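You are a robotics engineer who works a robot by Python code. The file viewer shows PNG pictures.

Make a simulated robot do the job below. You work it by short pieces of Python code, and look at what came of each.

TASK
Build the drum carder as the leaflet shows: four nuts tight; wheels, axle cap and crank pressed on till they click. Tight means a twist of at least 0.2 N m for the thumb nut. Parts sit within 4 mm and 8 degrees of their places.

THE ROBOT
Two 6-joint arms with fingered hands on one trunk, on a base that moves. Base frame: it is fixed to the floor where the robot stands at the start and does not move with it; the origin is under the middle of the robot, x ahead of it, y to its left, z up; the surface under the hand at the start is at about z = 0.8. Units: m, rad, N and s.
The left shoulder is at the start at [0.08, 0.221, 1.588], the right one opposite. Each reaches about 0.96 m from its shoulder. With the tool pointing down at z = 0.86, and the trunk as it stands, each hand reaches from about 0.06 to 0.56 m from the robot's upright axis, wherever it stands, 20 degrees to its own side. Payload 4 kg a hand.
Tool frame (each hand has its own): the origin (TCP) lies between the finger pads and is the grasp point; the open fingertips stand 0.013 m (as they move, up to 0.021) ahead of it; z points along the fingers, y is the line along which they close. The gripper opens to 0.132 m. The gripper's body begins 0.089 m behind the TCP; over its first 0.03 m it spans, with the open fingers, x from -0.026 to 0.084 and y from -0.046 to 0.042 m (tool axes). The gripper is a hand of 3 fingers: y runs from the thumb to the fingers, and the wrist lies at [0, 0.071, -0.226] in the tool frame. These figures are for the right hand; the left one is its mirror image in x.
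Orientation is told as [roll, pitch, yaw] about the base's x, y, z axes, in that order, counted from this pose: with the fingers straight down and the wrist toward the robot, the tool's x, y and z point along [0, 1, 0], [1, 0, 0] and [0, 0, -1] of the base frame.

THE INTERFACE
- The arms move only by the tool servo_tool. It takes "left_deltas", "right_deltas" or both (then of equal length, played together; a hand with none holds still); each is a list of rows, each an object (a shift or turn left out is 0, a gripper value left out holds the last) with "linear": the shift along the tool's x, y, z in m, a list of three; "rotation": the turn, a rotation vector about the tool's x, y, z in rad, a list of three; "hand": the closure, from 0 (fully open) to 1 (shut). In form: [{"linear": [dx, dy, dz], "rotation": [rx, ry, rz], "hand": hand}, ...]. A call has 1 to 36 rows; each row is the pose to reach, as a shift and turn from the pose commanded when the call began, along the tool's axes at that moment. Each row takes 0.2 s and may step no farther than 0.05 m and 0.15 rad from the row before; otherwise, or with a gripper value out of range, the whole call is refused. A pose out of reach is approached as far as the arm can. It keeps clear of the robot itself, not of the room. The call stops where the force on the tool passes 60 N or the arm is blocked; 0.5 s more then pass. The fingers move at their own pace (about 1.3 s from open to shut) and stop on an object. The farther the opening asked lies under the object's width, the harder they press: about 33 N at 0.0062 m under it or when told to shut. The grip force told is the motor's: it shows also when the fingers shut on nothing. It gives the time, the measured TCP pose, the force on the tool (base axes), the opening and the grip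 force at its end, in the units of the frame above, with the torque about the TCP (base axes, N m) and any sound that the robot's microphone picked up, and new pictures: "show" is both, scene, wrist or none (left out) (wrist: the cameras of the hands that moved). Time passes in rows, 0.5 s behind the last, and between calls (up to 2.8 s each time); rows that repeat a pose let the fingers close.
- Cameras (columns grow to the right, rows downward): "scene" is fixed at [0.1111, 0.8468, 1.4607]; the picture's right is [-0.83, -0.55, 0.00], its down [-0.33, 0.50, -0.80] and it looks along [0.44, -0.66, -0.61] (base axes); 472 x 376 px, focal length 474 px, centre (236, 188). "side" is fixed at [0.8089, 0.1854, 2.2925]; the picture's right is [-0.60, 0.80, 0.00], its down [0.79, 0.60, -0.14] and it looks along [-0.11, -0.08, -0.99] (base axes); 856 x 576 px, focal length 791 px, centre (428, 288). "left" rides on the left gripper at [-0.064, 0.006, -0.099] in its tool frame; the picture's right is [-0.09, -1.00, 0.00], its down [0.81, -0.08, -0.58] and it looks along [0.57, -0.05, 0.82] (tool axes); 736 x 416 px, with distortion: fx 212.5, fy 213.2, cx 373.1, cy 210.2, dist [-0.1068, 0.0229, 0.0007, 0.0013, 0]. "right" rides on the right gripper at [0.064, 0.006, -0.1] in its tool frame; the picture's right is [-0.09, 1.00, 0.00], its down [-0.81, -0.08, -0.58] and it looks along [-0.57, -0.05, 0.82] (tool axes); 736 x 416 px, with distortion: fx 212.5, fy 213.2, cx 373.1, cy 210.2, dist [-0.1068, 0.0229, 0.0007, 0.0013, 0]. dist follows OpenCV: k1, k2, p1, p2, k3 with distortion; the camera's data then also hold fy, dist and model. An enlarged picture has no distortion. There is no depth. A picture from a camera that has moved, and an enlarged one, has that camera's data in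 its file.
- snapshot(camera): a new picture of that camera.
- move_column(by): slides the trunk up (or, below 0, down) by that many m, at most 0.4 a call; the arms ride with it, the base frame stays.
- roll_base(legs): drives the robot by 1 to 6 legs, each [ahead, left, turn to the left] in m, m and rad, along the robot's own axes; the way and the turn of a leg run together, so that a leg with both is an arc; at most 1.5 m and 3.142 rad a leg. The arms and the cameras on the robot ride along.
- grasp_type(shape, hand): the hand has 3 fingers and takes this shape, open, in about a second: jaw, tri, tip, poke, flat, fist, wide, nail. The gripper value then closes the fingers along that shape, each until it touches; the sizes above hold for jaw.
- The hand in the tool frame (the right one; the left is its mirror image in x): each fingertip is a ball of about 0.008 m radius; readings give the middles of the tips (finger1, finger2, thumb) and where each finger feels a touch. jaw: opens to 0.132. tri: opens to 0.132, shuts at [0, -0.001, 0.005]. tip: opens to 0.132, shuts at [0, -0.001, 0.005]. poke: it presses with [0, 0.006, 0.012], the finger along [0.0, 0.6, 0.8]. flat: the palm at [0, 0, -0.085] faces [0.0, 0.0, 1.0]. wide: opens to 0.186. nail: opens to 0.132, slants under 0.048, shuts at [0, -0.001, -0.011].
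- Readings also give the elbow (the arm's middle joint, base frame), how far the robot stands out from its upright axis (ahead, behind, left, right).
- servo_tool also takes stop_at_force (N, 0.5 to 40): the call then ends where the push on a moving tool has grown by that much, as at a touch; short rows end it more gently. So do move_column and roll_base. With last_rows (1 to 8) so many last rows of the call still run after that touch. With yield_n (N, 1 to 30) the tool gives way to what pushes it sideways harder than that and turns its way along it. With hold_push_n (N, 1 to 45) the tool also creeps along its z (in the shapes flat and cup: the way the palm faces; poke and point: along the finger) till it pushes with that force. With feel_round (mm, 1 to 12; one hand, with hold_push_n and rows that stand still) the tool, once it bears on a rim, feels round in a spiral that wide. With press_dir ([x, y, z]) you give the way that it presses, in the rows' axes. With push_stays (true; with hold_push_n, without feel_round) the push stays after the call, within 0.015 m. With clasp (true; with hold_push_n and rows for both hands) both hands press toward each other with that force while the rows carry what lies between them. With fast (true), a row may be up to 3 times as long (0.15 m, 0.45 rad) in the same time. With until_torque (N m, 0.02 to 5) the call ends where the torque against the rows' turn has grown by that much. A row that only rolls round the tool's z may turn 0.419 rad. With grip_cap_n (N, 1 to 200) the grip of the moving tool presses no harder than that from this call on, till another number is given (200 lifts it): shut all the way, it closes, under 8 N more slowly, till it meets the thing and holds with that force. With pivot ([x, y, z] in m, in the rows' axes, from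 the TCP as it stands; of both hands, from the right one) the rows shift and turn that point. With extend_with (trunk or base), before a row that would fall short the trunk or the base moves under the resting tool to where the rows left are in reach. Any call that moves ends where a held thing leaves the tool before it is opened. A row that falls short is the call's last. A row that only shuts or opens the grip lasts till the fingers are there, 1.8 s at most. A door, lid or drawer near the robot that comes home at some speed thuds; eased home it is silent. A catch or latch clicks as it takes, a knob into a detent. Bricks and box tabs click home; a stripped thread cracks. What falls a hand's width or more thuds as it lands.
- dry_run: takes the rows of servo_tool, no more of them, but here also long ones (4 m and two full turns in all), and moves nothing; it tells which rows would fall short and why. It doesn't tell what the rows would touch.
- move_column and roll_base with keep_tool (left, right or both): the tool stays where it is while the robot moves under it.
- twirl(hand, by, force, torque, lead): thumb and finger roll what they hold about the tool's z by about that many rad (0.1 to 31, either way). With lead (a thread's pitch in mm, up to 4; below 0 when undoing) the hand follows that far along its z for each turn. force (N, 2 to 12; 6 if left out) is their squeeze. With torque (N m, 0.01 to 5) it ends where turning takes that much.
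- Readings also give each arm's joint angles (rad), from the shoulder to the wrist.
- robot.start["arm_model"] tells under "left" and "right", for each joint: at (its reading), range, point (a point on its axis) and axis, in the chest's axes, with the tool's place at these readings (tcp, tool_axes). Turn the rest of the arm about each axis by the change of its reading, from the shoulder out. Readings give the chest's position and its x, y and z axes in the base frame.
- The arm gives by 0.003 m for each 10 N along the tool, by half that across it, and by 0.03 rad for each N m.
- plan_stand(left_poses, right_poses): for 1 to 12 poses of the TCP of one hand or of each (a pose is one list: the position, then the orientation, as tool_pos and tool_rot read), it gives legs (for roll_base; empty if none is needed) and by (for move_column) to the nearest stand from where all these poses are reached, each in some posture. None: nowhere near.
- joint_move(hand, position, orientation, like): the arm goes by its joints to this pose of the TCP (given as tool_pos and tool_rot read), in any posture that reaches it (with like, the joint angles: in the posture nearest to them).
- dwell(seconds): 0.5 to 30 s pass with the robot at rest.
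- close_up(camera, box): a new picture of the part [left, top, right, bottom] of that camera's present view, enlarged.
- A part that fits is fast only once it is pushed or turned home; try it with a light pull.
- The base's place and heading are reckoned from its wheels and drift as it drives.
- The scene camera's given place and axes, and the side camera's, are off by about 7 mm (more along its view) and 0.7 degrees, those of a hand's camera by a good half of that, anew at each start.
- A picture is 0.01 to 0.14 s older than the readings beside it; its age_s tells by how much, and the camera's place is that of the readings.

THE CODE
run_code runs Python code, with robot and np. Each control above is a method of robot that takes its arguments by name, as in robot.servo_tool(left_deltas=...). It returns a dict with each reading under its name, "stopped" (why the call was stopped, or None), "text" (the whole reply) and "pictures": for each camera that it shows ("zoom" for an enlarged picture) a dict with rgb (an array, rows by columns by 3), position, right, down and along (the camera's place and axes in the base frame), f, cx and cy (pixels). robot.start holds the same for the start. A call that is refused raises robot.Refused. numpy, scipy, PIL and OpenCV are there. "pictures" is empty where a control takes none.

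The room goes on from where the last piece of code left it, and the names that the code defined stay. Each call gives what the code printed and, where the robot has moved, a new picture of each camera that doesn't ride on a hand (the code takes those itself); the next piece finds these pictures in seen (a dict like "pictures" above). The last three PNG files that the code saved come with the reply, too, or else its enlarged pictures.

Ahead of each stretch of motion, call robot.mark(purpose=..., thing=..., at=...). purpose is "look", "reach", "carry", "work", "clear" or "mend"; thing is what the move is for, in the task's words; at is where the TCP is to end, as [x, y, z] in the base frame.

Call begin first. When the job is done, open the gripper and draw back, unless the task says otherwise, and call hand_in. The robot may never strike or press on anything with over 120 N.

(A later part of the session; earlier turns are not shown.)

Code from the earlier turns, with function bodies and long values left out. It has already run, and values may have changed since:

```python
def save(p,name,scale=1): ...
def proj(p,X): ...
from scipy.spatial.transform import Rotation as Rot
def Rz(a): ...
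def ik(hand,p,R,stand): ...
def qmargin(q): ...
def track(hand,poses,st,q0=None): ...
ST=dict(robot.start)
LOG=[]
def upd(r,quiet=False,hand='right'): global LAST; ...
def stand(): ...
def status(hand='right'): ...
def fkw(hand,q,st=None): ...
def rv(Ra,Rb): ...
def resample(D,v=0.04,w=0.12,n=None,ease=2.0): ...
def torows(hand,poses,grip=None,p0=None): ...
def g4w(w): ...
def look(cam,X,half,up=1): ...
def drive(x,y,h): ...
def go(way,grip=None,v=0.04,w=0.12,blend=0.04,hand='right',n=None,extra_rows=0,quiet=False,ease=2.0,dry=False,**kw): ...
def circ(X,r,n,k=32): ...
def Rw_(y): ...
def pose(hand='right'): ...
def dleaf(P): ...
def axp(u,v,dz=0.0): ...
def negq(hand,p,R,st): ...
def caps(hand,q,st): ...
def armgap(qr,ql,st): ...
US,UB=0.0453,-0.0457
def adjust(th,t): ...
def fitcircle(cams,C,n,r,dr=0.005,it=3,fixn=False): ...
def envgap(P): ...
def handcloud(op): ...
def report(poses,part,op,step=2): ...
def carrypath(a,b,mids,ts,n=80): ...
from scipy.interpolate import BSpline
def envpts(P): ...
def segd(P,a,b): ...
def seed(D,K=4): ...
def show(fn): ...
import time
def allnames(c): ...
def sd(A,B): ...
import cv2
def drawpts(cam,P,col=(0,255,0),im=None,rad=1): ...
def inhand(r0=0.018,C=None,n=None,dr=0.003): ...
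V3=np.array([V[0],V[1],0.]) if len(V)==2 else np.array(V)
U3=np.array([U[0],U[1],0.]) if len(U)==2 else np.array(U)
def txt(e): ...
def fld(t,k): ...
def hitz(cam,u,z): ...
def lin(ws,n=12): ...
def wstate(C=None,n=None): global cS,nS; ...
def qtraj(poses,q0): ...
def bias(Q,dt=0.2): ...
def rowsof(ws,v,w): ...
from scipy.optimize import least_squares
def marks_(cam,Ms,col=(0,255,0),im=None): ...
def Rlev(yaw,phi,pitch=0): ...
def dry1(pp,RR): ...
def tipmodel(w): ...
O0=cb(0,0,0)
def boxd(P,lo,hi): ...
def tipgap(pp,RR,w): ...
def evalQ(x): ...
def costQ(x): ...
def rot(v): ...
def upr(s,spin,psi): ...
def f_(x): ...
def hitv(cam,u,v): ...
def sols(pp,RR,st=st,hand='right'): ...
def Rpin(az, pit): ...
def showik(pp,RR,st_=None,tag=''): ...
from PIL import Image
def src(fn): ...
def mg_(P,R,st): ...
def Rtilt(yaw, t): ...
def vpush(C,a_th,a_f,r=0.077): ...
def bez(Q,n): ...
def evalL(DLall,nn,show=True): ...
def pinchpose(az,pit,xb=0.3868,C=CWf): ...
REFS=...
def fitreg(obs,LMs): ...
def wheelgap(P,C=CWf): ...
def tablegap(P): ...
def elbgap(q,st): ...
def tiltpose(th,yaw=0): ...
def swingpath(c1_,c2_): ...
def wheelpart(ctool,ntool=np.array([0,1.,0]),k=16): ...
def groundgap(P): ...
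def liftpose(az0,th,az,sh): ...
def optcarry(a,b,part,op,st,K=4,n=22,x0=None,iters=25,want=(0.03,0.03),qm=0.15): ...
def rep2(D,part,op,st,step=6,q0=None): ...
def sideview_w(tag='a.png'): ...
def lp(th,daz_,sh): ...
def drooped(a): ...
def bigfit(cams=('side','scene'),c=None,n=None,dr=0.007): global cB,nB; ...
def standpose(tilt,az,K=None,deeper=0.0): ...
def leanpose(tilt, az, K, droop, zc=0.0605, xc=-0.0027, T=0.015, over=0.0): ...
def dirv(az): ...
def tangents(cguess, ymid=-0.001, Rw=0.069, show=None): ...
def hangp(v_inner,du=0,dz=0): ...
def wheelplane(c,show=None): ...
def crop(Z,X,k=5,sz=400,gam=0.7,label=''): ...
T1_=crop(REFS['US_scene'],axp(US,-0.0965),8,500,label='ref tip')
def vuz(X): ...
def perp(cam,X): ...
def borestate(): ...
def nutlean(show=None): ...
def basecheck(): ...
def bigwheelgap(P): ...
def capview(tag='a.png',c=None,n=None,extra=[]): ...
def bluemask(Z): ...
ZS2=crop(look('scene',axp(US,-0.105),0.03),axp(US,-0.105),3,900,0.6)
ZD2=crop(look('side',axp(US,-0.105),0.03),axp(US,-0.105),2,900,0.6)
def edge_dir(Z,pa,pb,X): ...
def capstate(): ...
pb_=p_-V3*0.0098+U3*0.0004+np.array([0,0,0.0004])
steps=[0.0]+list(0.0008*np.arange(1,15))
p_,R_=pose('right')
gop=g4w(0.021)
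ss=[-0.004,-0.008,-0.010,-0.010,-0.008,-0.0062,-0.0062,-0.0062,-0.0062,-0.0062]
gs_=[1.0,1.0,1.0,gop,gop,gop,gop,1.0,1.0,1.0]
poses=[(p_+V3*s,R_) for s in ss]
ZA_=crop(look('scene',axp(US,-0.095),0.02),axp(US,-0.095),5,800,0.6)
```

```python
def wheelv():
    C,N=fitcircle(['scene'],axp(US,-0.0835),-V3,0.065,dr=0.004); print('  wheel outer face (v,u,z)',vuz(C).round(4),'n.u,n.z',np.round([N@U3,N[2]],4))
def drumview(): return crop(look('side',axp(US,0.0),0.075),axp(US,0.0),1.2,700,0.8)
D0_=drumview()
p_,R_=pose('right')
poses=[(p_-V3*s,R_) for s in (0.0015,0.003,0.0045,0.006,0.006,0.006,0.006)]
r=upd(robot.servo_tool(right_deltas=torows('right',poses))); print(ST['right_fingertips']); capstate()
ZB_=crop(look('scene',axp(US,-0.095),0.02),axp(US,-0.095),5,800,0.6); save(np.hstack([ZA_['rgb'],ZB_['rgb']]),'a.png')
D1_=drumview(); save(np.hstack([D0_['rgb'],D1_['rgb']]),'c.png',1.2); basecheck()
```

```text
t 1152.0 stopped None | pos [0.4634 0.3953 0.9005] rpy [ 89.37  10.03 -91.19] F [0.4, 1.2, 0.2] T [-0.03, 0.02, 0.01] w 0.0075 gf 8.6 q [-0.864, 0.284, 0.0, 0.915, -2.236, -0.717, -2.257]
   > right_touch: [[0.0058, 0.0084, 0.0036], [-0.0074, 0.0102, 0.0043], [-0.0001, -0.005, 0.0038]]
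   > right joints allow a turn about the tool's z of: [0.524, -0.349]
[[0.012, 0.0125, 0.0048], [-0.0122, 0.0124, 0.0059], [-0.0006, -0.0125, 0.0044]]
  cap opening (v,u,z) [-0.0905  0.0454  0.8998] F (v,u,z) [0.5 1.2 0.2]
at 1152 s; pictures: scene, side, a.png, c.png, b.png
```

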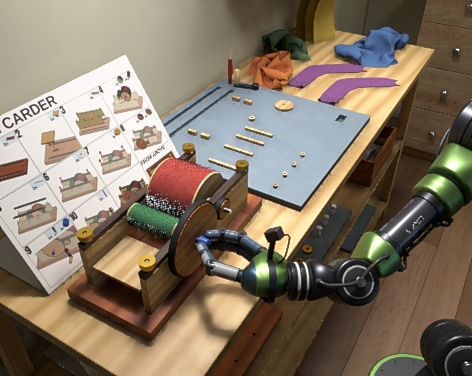

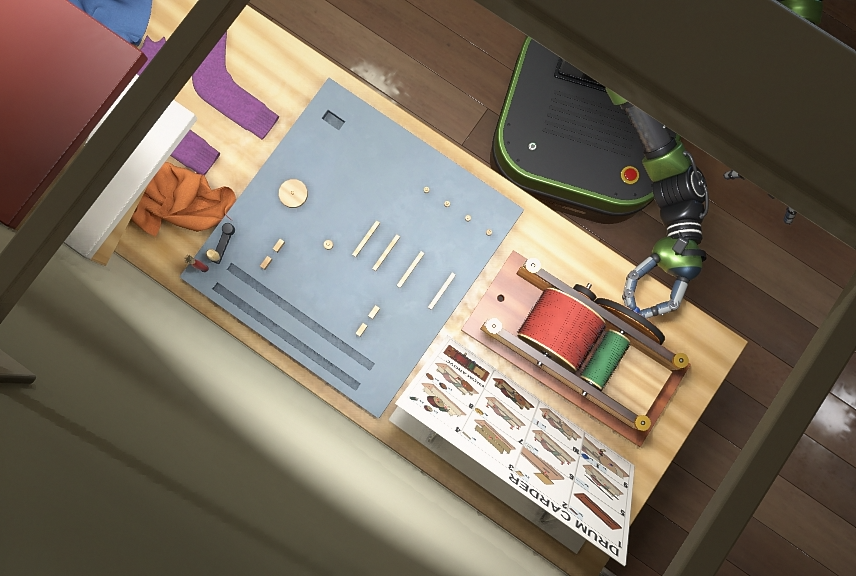

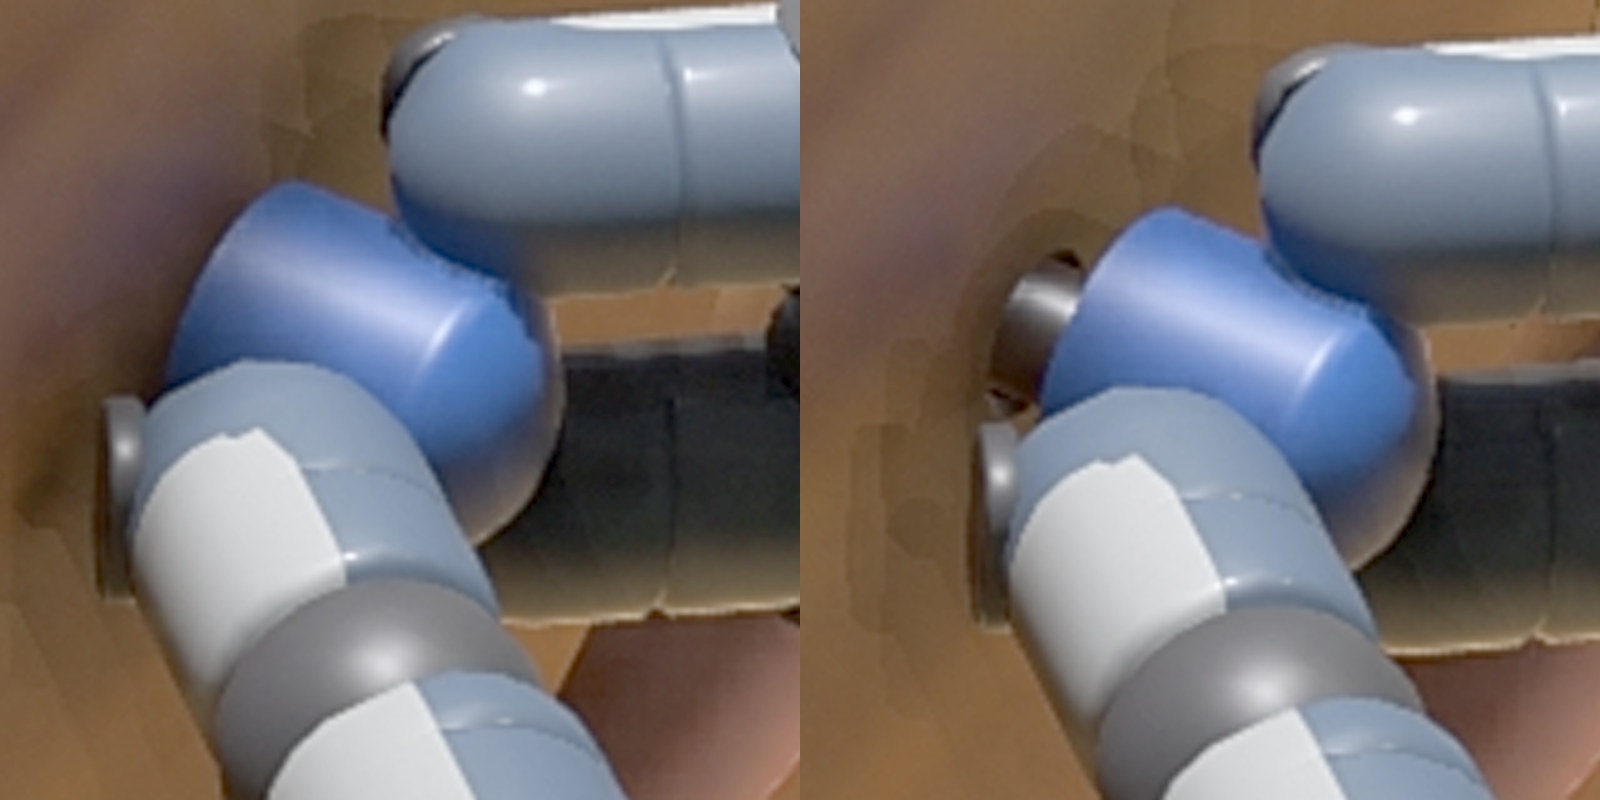

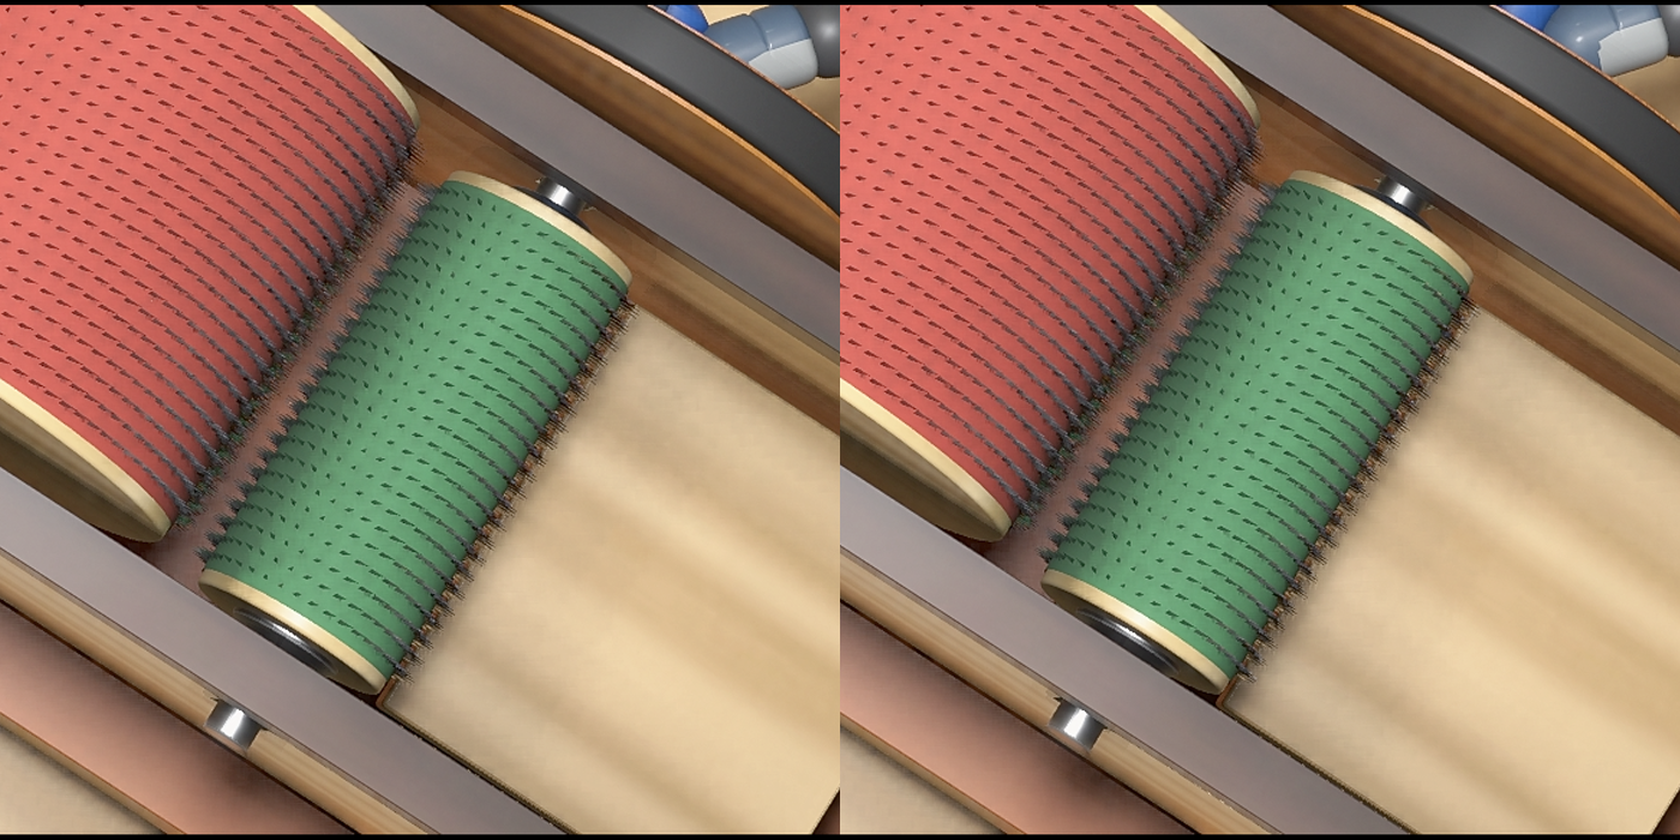

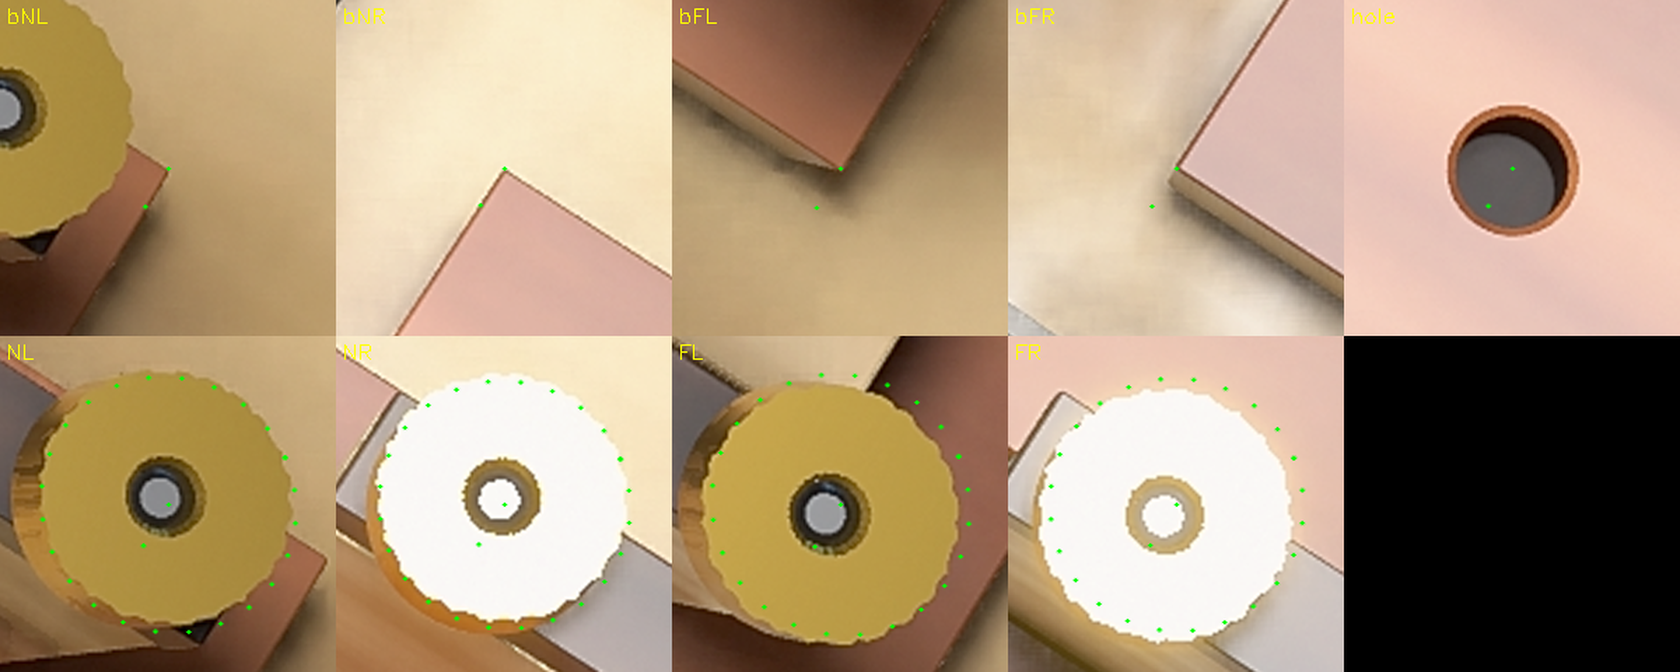

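```python
for t in LOG[-22:]:
    if 'heard' in t: print(fld(t,'time_s'),fld(t,'heard'))
print([ (fld(t,'time_s'),fld(t,'heard')) for t in LOG if 'heard' in t])
def orthov(Z,z,u0,u1,v0,v1,s=10000):
    us=np.arange(u0,u1,1/s); vs=np.arange(v0,v1,1/s); P=O0*[1,1,0]+vs[:,None,None]*V3+us[None,:,None]*U3+np.array([0,0,z])
    uv=proj(Z,P.reshape(-1,3)).reshape(len(vs),len(us),2)-.5
    im=cv2.remap(Z['rgb'],uv[...,0].astype(np.float32),uv[...,1].astype(np.float32),cv2.INTER_CUBIC)
    for v in np.arange(np.ceil(v0*200)/200,v1,0.005):
        y=int(round((v-v0)*s)); cv2.line(im,(0,y),(12,y),(0,255,0),1); cv2.putText(im,'%d'%round(v*1e3),(14,y+4),0,0.35,(0,255,0),1)
    return im
Znow=crop(look('side',axp(US,-0.08),0.035),axp(US,-0.08),2,1000,0.6)
Zref=crop(REFS['US_side'],axp(US,-0.08),2,1000,0.6)
save(np.hstack([orthov(Z,0.8993,0.02,0.07,-0.105,-0.025) for Z in (Zref,ZD2,Znow)]),'a.png',1.15)
```

```text
1103.2 snap
1146.7 pop
[('230.9', 'thud'), ('710.2', 'thud'), ('1047.1', 'snap'), ('1103.2', 'snap'), ('1146.7', 'pop')]
at 1152 s; pictures: a.png
```

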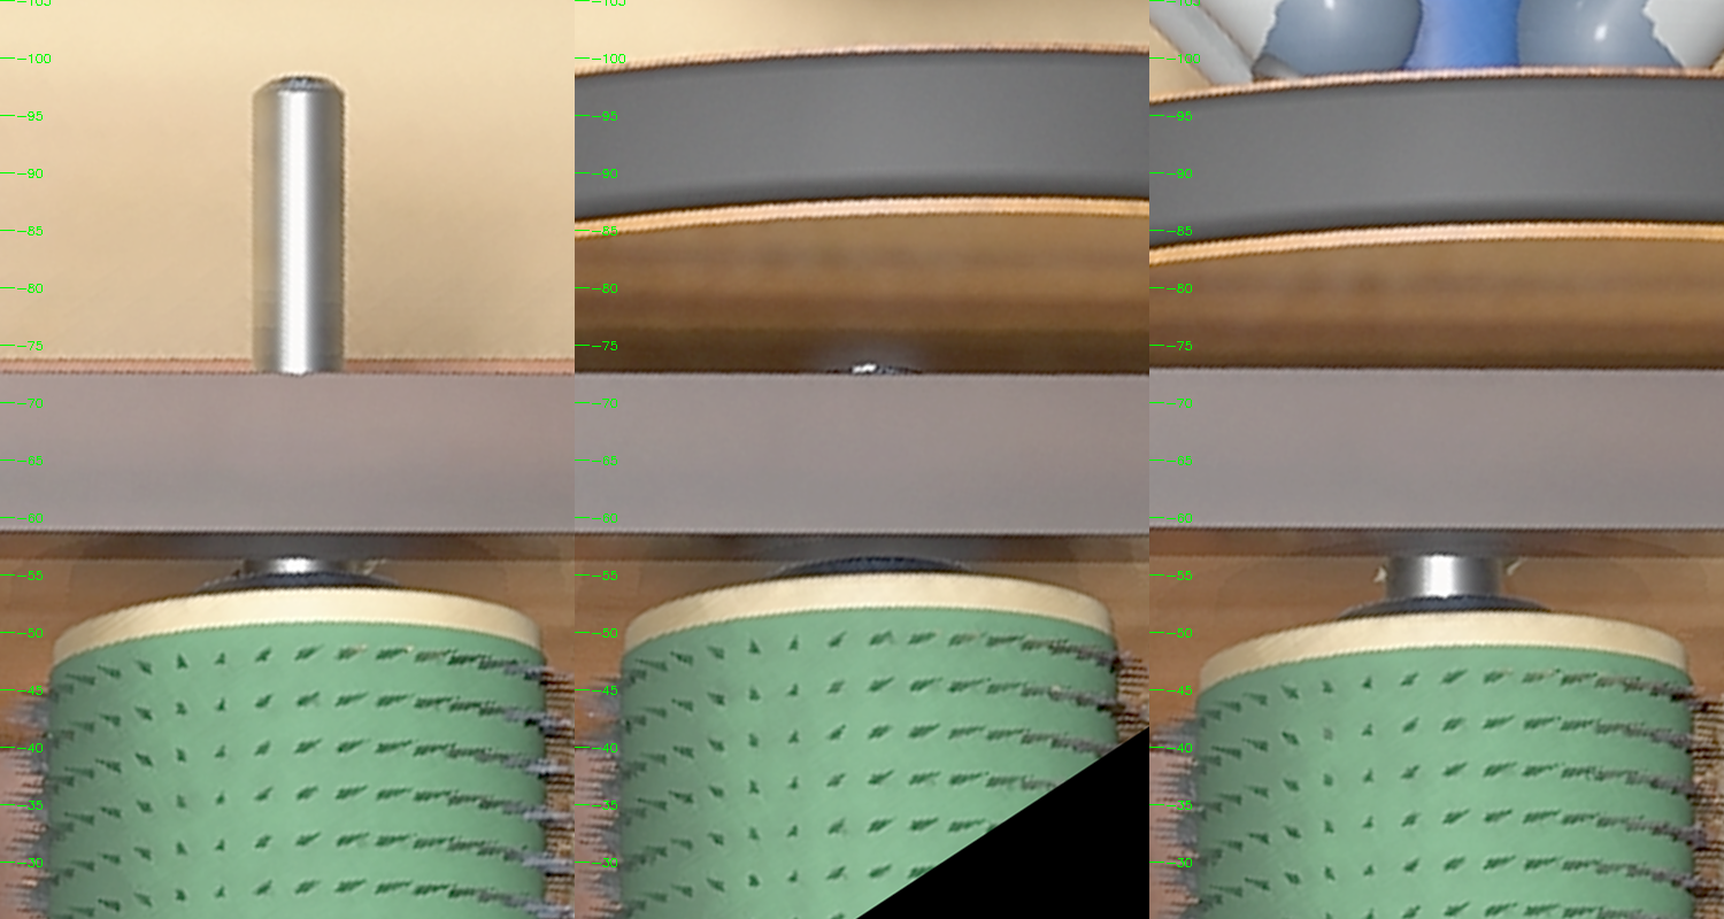

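```python
tip0=hitv(T1_,np.array([244.5,258]),-0.0950)   # ref tip ring on the axle line, scene frame
def along(Z,uv):
    a=proj(Z,tip0); b=proj(Z,tip0+V3*0.01)-a; s=(np.array(uv)-a)@b/(b@b)*0.01; res=np.array(uv)-a-b*s/0.01
    return round(-0.095+s,4),np.round(res/np.linalg.norm(b)*10,2)
ZH_=crop(look('scene',axp(US,-0.085),0.012),axp(US,-0.085),9,900,0.5)
im_=ZH_['rgb'].copy()
for v_,col in ((-0.081,(0,255,0)),(-0.083,(255,0,0))): im_=marks_(ZH_,[circ(tip0+V3*(v_+0.095),0.005,V3,32)],col=col,im=im_)
im_=marks_(ZH_,[circ(tip0+V3*(-0.0885+0.095),0.00875,V3,48)],col=(255,255,0),im=im_)
save(im_,'a.png')
wheelv()
print('1124 s: hole',along(ZS2,[277,379]),'tip ring',along(ZS2,[382,423.5]))
Zl_=robot.close_up(camera='side',box=[398,335,462,378])['pictures']['zoom']; Image.fromarray(Zl_['rgb']).rotate(215,Image.BICUBIC,expand=True).save('b.png')
```

```text
['scene'] C [0.4841 0.3961 0.9013] n [-0.9973 -0.0733  0.0084] pts 61 med res 0.074
  wheel outer face (v,u,z) [-0.0848  0.0468  0.9013] n.u,n.z [-0.0014  0.0084]
1124 s: hole (np.float64(-0.0843), array([ 0.14, -0.35])) tip ring (np.float64(-0.0961), array([ 0.09, -0.22]))
at 1152 s; pictures: a.png, b.png
```

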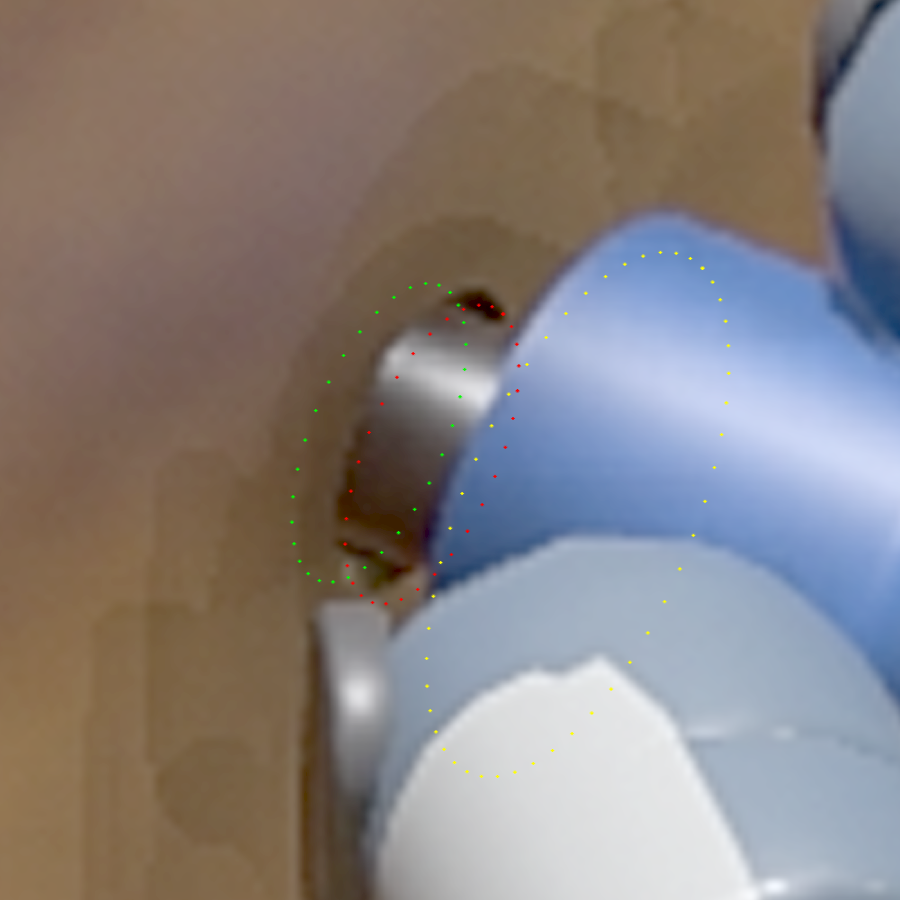

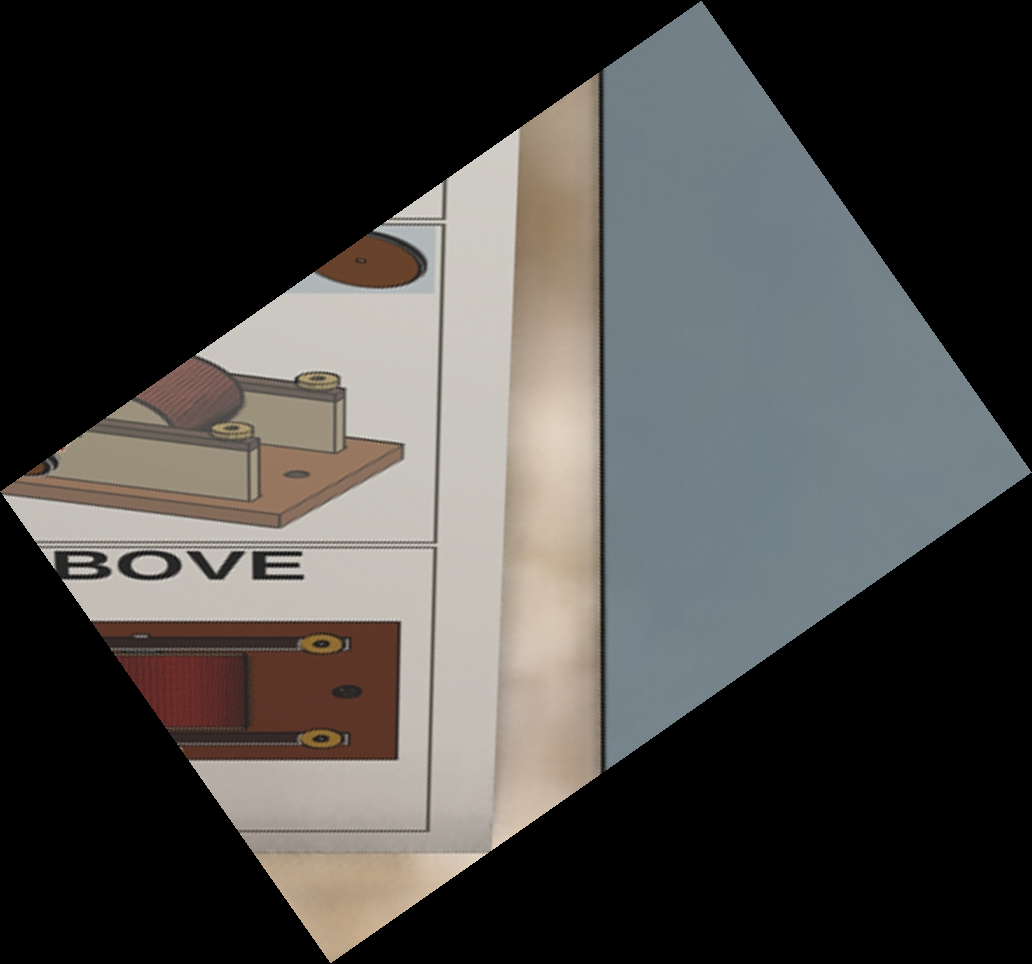

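```python
ims=[]
for u_ in (US,UB):
    Z=crop(look('side',axp(u_,0.065),0.03),axp(u_,0.065),2,1000,0.6); o=orthov(Z,0.8993,u_-0.025,u_+0.025,0.035,0.095); cv2.line(o,(250,0),(250,600),(0,255,255),1); ims.append(o)
Z=crop(look('side',axp(UB,-0.075),0.035),axp(UB,-0.075),2,1000,0.6); ims.append(orthov(Z,0.8993,UB-0.025,UB+0.025,-0.105,-0.045))
save(np.hstack([i[:600] for i in ims]),'a.png',1.15)
```

```text
at 1152 s; pictures: a.png
```

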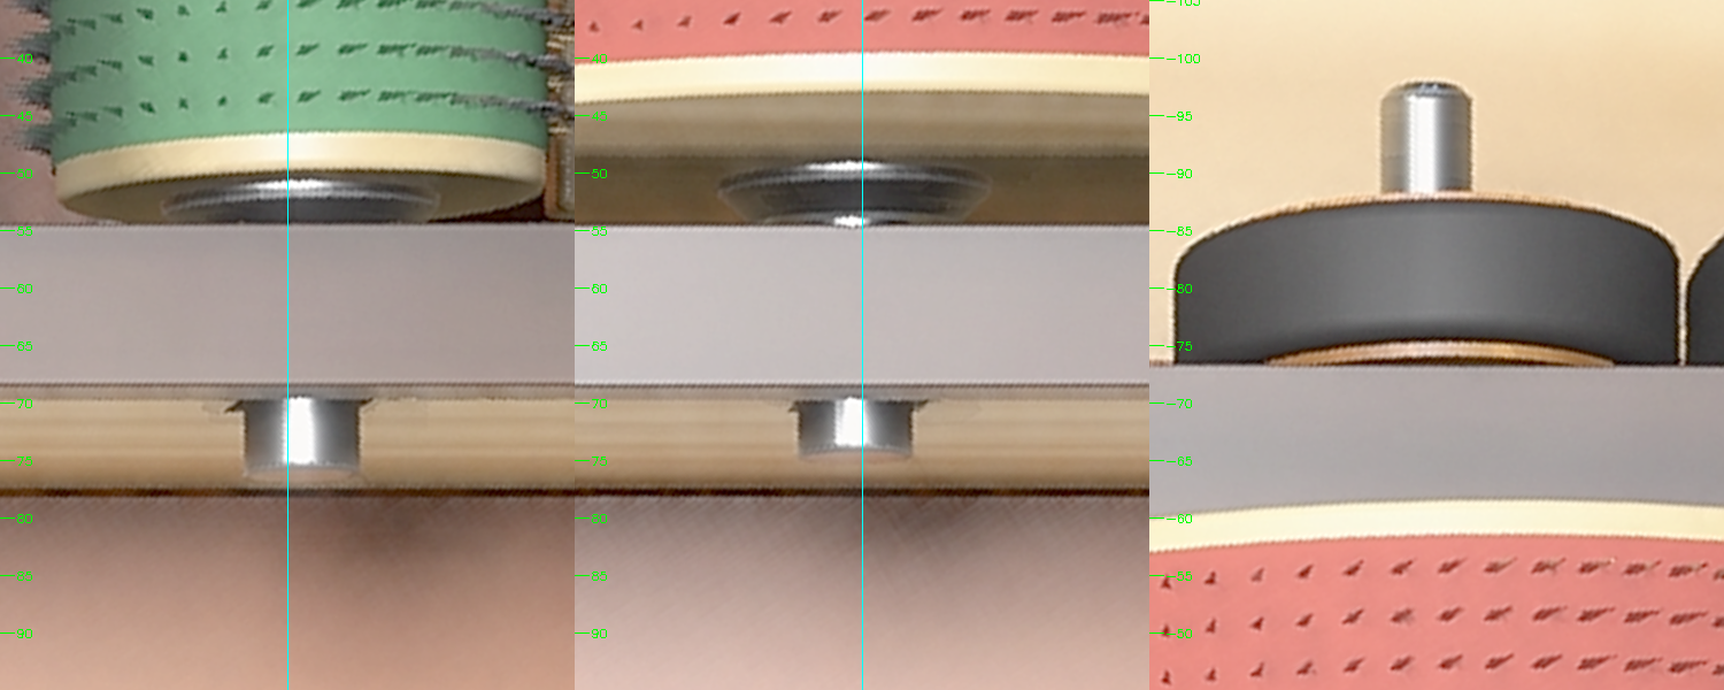

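```python
S0_=(0.083,0.061,stand()[2],1.40); dS=np.array([S0_[0]-stand()[0],S0_[1]-stand()[1],0]); print(dS)
# left backstop pose: thumb on the small drum's axle end, inner finger on the big drum's
def leftback(vS,vB,gap=0.0,uS=US+0.0012,uB=UB-0.0007):
    T_=axp(uS,vS+0.008+gap); F_=axp(uB,vB+0.008+gap); d=F_-T_; L_=np.linalg.norm(d); sep=np.sqrt(L_**2-0.012**2)
    yaw=np.degrees(np.arctan2(d[1],d[0])+np.arctan2(0.012,sep)); R=Rw_(yaw)
    p=T_+R[:,1]*(sep/2+0.0004)+[0,0,0.0045]; return p,R,sep-0.0172,yaw
pLB,RLB,wLB,yLB=leftback(0.0763,0.0743,0.004); print(pLB,wLB,yLB)
for nm_,t_ in (('thumb',[0,-(wLB+0.0172)/2-0.0004,0.004]),('f1',[-0.012,(wLB+0.0172)/2,0.005]),('f2',[0.012,(wLB+0.0172)/2,0.005])): print(nm_,vuz(pLB+RLB@t_).round(4))
def lq(p,R,st): return [a for a in ik('left',p,R,st) if a[0] is not None and a[0][5]<0][0]
print('final',lq(pLB,RLB,S0_)); 
HL=(pLB+[0,0,0.105]-dS,Rw_(yLB-18)); print('hover before drive',HL[0],lq(*HL,stand()))
pr_,Rr_=pose('right'); RET=(pr_-V3*0.008,Rr_)
qR_now=negq('right',*RET,stand())[0]
for f in (0,0.25,0.5,0.75,1):
    st_=(stand()[0]+dS[0]*f,stand()[1]+dS[1]*f,stand()[2],1.40); print(f,armgap(negq('right',*RET,st_)[0],lq(*HL,stand())[0],st_), round(elbgap(negq('right',*RET,st_)[0],st_),3),negq('right',*RET,st_)[1])
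print('final gap',armgap(negq('right',*RET,S0_)[0],lq(pLB,RLB,S0_)[0],S0_))
```

```text
[ 0.15014329 -0.0281753   0.        ]
[0.66504984 0.3625184  0.9038    ] 0.0749434208177665 -79.69063288872454
thumb [0.0883 0.0465 0.8998]
f1 [ 0.0863 -0.0468  0.8988]
f2 [ 0.1102 -0.0442  0.8988]
final (array([-0.36019957,  0.63224207,  0.        ,  1.06898857, -0.70458599,
       -1.79191727, -1.51633369]), np.float64(0.21521272713280926), np.float64(0.6558979245422885))
hover before drive [0.51490656 0.3906937  1.0088    ] (array([-0.36125294,  0.62442635,  0.        ,  1.39579175, -0.72143893,
       -1.83507977, -1.96404228]), np.float64(0.17205022690406158), np.float64(0.5985461765552772))
0 (0.063, 'fore', 'elbow') 0.148 0.6495125448971559
0.25 (0.062, 'fore', 'elbow') 0.135 0.6511223377104001
0.5 (0.064, 'fore', 'elbow') 0.125 0.5949550409968616
0.75 (0.069, 'fore', 'elbow') 0.117 0.553923849927334
1 (0.073, 'cam', 'elbow') 0.109 0.5268779087885109
final gap (0.074, 'cam', 'elbow')
at 1152 s; pictures: none, as the robot has not moved
```

```python
def carderpts(P):
    c=envpts(P)[1]; d=P-O0; v,u=d@V3,d@U3
    q=np.stack([np.hypot(u-US,P[:,2]-0.8993)-0.069,np.abs(v+0.0765)-0.0075],1); return np.minimum(c,np.linalg.norm(np.maximum(q,0),axis=1)+np.minimum(q.max(1),0))
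def lelb(q,st):
    c=caps('left',q,st); e=Rz(st[2]).T@(c['elbow'][0]-np.array([st[0],st[1],0])); return float(boxd(e[None],np.array([-0.3,-0.115,0]),np.array([-0.06,0.115,2]))[0])-0.08
def optleft(a,b,qa,qb,qr,st,K=4,n=24,iters=25,op=0.075,x0=None):
    idx=[0,1,3,4,5,6]; t=np.linspace(0,1,n); kn=np.concatenate([[0]*3,np.linspace(0,1,K),[1]*3]); Bm=lambda t:BSpline.design_matrix(t,kn,3).toarray()
    gre=np.array([kn[i+1:i+4].mean() for i in range(K+2)]); C0=qa+(qb-qa)*gre[:,None]; B=Bm(t); CR=list(caps('right',qr,st).values())
    HC=(handcloud(op)*[-1,1,1])[::3]
    def Qof(x,B):
        C=C0.copy(); C[1:-1][:,idx]+=x.reshape(K,6); return B@C
    def terms(x):
        Q=Qof(x,B); out=[]; PS=[]
        for q,tt in zip(Q,t):
            c=caps('left',q,st); p,R=fkw('left',q,st); P=p+HC@R.T; w=min(1,min(tt,1-tt)*8)
            ks=('upper','fore','hand','cam','wrist'); A=np.vstack([c[k][0]+(c[k][1]-c[k][0])*s for k in ks for s in(0,0.33,0.66,1)]+[c['elbow'][0]]); r=np.append(np.repeat([c[k][2] for k in ks],4),0.08)
            dl=min(min((segd(A,l[0],l[1])-r-l[2]).min(),(segd(P,l[0],l[1])-l[2]).min()) for l in CR)
            out+=[max(0,0.04-tablegap(P).min())*60,max(0,0.025-carderpts(P).min())*60,max(0,0.05-dl)*60,max(0,0.03-lelb(q,st))*60,w*max(0,0.15-qmargin(q))*10,max(0,max(P[:,1].max(),c['wrist'][0][1]+0.075)-0.66)*40,max(0,0.4+q[5])*3]
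            PS.append(p)
        PS=np.array(PS); return np.concatenate([out,np.diff(Q,2,axis=0)[:,idx].ravel()*4,np.diff(Q,axis=0)[:,idx].ravel()*0.3,np.diff(PS,2,axis=0).ravel()*25,np.diff(PS,axis=0).ravel()*3])
    s=least_squares(terms,np.zeros(K*6) if x0 is None else x0,max_nfev=iters,x_scale=0.1)
    D=[fkw('left',q,st) for q in Qof(s.x,Bm(np.linspace(0,1,80)))]
    ea,eb=a[0]-D[0][0],b[0]-D[-1][0]; ra,rb=rv(D[0][1],a[1]),rv(D[-1][1],b[1]); print('cost',round(s.cost,3))
    return [(p+ea*(1-t)+eb*t,R@Rot.from_rotvec(ra*(1-t)+rb*t).as_matrix()) for (p,R),t in zip(D,np.linspace(0,1,80))],s.x
def repL(D,qr,st,op=0.075,step=6,q0=None):
    m,Q=track('left',D,st,q0); print('margin',round(m,2)); HC=handcloud(op)*[-1,1,1]
    for i in list(range(0,len(D),step))+[len(D)-1]:
        p,R=D[i]; P=p+HC@R.T; print(i,np.round(p,3),np.round(R[:,2],2),'tab %.3f card %.3f leaf %.3f'%(tablegap(P).min(),carderpts(P).min(),dleaf(P).min()),armgap(qr,Q[i],st),'elb %.3f'%lelb(Q[i],st),'ymax %.2f'%P[:,1].max(),np.round(Q[i][[0,1,3,4,5,6]],2))
ql0=np.array(ST['left_joint angles']); qHL=lq(*HL,stand())[0]
x0_=np.zeros((4,6)); x0_[:,0]=[0.15,0.35,0.35,0.2]; x0_[:,2]=[0.3,0.5,0.4,0.1]; x0_[:,1]=[0,0.05,0.1,0.1]
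t0=time.time(); DLh,xLh=optleft(pose('left'),HL,ql0,qHL,qR_now,stand(),x0=x0_.ravel()); print(time.time()-t0); repL(DLh,qR_now,stand(),q0=ql0)
```

```text
cost 3.666
41.48497557640076
margin 0.15
0 [0.075 0.486 0.718] [ 0. -0. -1.] tab 0.244 card 0.348 leaf 0.560 (0.041, 'wrist', 'wrist') elb -0.011 ymax 0.55 [ 0.23 -0.54  1.88 -0.65 -0.97 -1.97]
6 [0.153 0.538 0.777] [-0.05 -0.21 -0.98] tab 0.170 card 0.265 leaf 0.477 (0.066, 'wrist', 'fing') elb 0.065 ymax 0.62 [ 0.31 -0.19  1.83 -0.46 -1.45 -2.12]
12 [0.213 0.56  0.845] [-0.05 -0.34 -0.94] tab 0.132 card 0.227 leaf 0.431 (0.066, 'wrist', 'fing') elb 0.146 ymax 0.65 [ 0.33  0.04  1.8  -0.36 -1.72 -2.21]
18 [0.258 0.565 0.895] [-0.04 -0.38 -0.92] tab 0.116 card 0.194 leaf 0.407 (0.066, 'hand', 'fing') elb 0.192 ymax 0.66 [ 0.3   0.17  1.78 -0.31 -1.83 -2.26]
24 [0.296 0.561 0.927] [-0.02 -0.37 -0.93] tab 0.110 card 0.165 leaf 0.381 (0.061, 'hand', 'fing') elb 0.216 ymax 0.66 [ 0.24  0.24  1.79 -0.3  -1.86 -2.26]
30 [0.33  0.551 0.952] [ 0.02 -0.34 -0.94] tab 0.123 card 0.135 leaf 0.355 (0.061, 'hand', 'fing') elb 0.230 ymax 0.64 [ 0.19  0.29  1.8  -0.29 -1.86 -2.25]
36 [0.358 0.538 0.975] [ 0.06 -0.31 -0.95] tab 0.144 card 0.115 leaf 0.335 (0.054, 'cam', 'fing') elb 0.240 ymax 0.63 [ 0.13  0.32  1.82 -0.3  -1.86 -2.23]
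42 [0.383 0.523 0.994] [ 0.09 -0.29 -0.95] tab 0.164 card 0.097 leaf 0.321 (0.053, 'cam', 'fing') elb 0.247 ymax 0.61 [ 0.08  0.35  1.83 -0.31 -1.86 -2.2 ]
48 [0.406 0.506 1.008] [ 0.12 -0.27 -0.96] tab 0.180 card 0.082 leaf 0.308 (0.056, 'cam', 'fing') elb 0.254 ymax 0.59 [ 0.02  0.38  1.83 -0.34 -1.86 -2.17]
54 [0.428 0.487 1.016] [ 0.13 -0.24 -0.96] tab 0.189 card 0.067 leaf 0.295 (0.061, 'cam', 'fing') elb 0.261 ymax 0.57 [-0.04  0.42  1.8  -0.38 -1.86 -2.13]
60 [0.45  0.466 1.018] [ 0.11 -0.2  -0.97] tab 0.193 card 0.052 leaf 0.278 (0.066, 'fing', 'fing') elb 0.269 ymax 0.54 [-0.12  0.46  1.74 -0.45 -1.86 -2.09]
66 [0.472 0.443 1.016] [ 0.08 -0.15 -0.99] tab 0.194 card 0.041 leaf 0.261 (0.066, 'fore', 'elbow') elb 0.277 ymax 0.52 [-0.19  0.51  1.65 -0.53 -1.86 -2.06]
72 [0.492 0.419 1.013] [ 0.04 -0.09 -1.  ] tab 0.194 card 0.034 leaf 0.244 (0.063, 'fore', 'elbow') elb 0.285 ymax 0.49 [-0.27  0.56  1.54 -0.62 -1.85 -2.02]
78 [0.512 0.395 1.009] [ 0.   -0.01 -1.  ] tab 0.195 card 0.030 leaf 0.229 (0.063, 'fore', 'elbow') elb 0.293 ymax 0.46 [-0.35  0.61  1.42 -0.71 -1.84 -1.97]
79 [0.515 0.391 1.009] [-0.  0. -1.] tab 0.195 card 0.029 leaf 0.226 (0.063, 'fore', 'elbow') elb 0.295 ymax 0.46 [-0.36  0.62  1.4  -0.72 -1.84 -1.96]
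at 1152 s; pictures: none, as the robot has not moved
```

```python
PL_=resample(DLh,0.036,0.11,None,3); n_=len(PL_); print(n_)
pr_,Rr_=pose('right')
sR=[0.0015,0.003,0.0045,0.0048,0.0048,0.0048,0.0048,0.0048,0.0048,0.003,-0.001,-0.005,-0.008]; sR+=[sR[-1]]*(n_-len(sR))
gR_=[None]*5+[g4w(0.034)]*(n_-5)
rowsR=torows('right',[(pr_+V3*s,Rr_) for s in sR],gR_)
gL_=[g4w(0.132+(wLB-0.132)*np.clip((i+1)/8,0,1)) for i in range(n_)]
rowsL=torows('left',PL_,gL_)
d=robot.dry_run(left_deltas=rowsL,right_deltas=rowsR)['text']; print(d[:200]); assert d.startswith('every row')
robot.mark(purpose='mend',thing='small drum axle',at=[float(x) for x in pLB])
r=upd(robot.servo_tool(left_deltas=rowsL,right_deltas=rowsR)); status('left')
ZR_pre=look('right',axp(US,-0.085),0.11); ZL_pre=look('left',axp(0,0.0),0.2)
save(ZR_pre,'a.png',1.5); save(ZL_pre,'b.png',1.5)
```

```text
21
every row is in reach
left fingertips at the last pose, as now bent (base frame): [[0.5, 0.31, 1.004], [0.524, 0.306, 1.004], [0.534, 0.455, 1.005]]
right fingertips at the last pose, as now bent (bas
t 1157.3 stopped None | pos [0.4556 0.3937 0.8994] rpy [ 89.37  10.04 -91.13] F [0.1, 0.4, 0.0] T [-0.01, 0.04, -0.02] w 0.0333 gf 0.0 q [-0.883, 0.271, 0.0, 0.934, -2.213, -0.731, -2.279]
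   > left joints allow a turn about the tool's z of: [1.047, -0.349]
   > right joints allow a turn about the tool's z of: [0.698, -0.349]
t 1157.3 stopped None | pos [0.5142 0.3899 1.0076] rpy [  0.16   0.24 -97.48] F [-0.6, 0.4, -0.8] T [0.0, 0.0, 0.0] w 0.0736 gf 0.0 q [-0.367, 0.625, 0.0, 1.403, -0.724, -1.838, -1.96]
   > left joints allow a turn about the tool's z of: [1.047, -0.349]
   > right joints allow a turn about the tool's z of: [0.698, -0.349]
at 1157 s; pictures: scene, side, a.png, b.png
```

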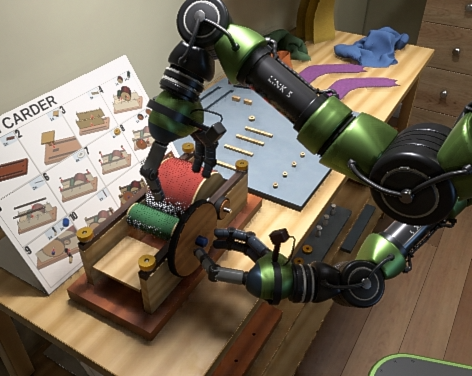

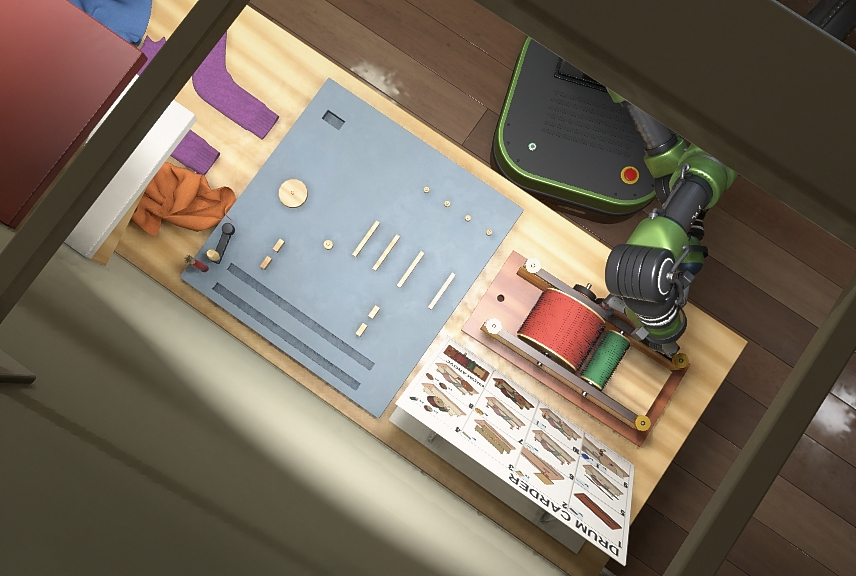

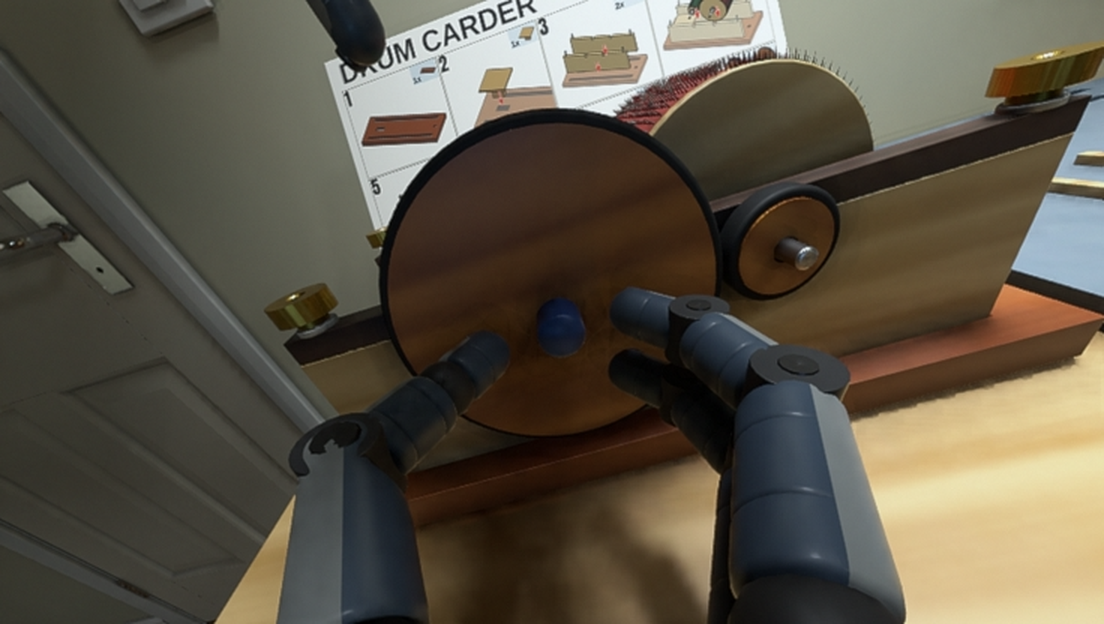

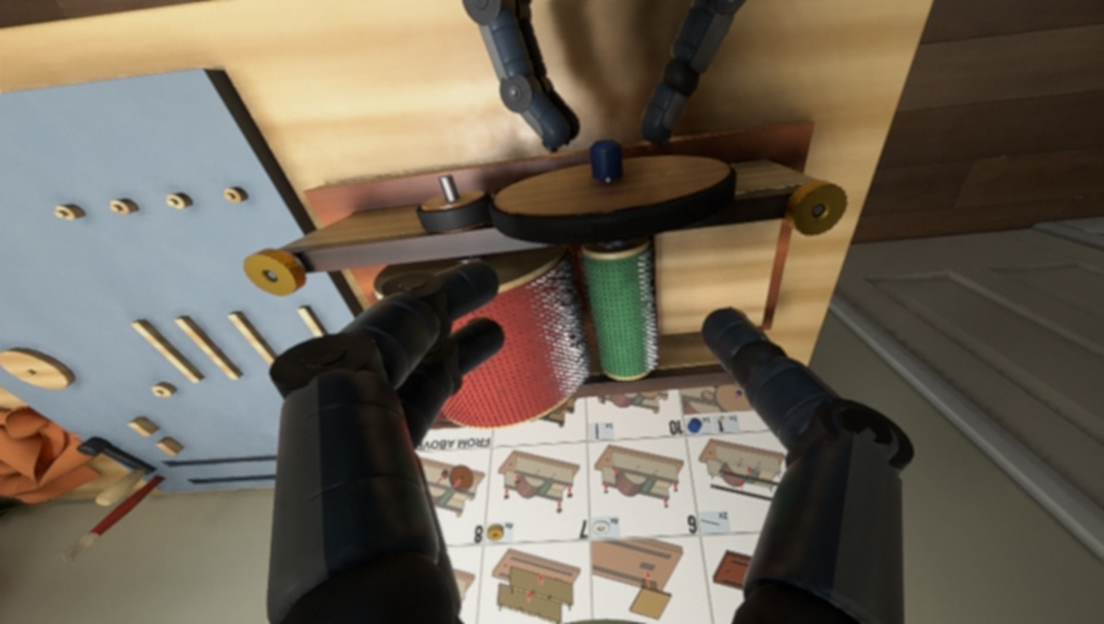

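```python
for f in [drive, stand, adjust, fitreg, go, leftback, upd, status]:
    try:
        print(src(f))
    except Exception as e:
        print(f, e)
print(ST.keys())
print(pose('right'), pose('left'), stand())
```

```text
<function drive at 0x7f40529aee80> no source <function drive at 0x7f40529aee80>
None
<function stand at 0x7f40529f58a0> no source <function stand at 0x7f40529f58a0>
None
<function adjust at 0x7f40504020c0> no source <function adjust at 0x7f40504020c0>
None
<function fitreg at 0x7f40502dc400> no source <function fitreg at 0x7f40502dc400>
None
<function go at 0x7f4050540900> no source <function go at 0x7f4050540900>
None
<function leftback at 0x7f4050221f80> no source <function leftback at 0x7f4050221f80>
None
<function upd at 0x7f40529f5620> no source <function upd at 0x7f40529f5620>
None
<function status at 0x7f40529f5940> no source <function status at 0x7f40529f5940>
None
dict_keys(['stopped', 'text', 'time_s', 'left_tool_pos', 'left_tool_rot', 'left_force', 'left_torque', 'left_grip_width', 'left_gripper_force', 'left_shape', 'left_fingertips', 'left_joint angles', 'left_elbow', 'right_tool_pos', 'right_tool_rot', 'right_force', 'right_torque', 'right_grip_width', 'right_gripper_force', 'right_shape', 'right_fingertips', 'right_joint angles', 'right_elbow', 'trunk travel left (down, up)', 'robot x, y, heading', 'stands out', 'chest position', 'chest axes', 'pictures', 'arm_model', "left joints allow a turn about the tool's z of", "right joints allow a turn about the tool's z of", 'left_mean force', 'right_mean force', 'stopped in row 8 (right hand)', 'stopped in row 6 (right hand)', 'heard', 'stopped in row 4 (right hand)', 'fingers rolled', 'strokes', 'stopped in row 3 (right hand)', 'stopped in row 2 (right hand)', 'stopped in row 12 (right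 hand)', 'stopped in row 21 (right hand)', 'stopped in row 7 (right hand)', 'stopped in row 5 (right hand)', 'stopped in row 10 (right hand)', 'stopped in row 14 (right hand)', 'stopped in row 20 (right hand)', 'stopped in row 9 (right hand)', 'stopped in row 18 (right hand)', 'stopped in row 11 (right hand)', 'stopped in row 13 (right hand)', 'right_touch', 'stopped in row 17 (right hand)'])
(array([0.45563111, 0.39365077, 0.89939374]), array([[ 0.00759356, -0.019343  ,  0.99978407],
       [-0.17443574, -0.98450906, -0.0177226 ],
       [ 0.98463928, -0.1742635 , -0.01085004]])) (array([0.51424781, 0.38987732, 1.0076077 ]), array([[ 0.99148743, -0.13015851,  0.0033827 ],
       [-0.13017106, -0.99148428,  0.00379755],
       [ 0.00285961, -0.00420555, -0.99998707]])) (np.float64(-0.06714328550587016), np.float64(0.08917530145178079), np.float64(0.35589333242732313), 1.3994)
at 1157 s; pictures: none, as the robot has not moved
```

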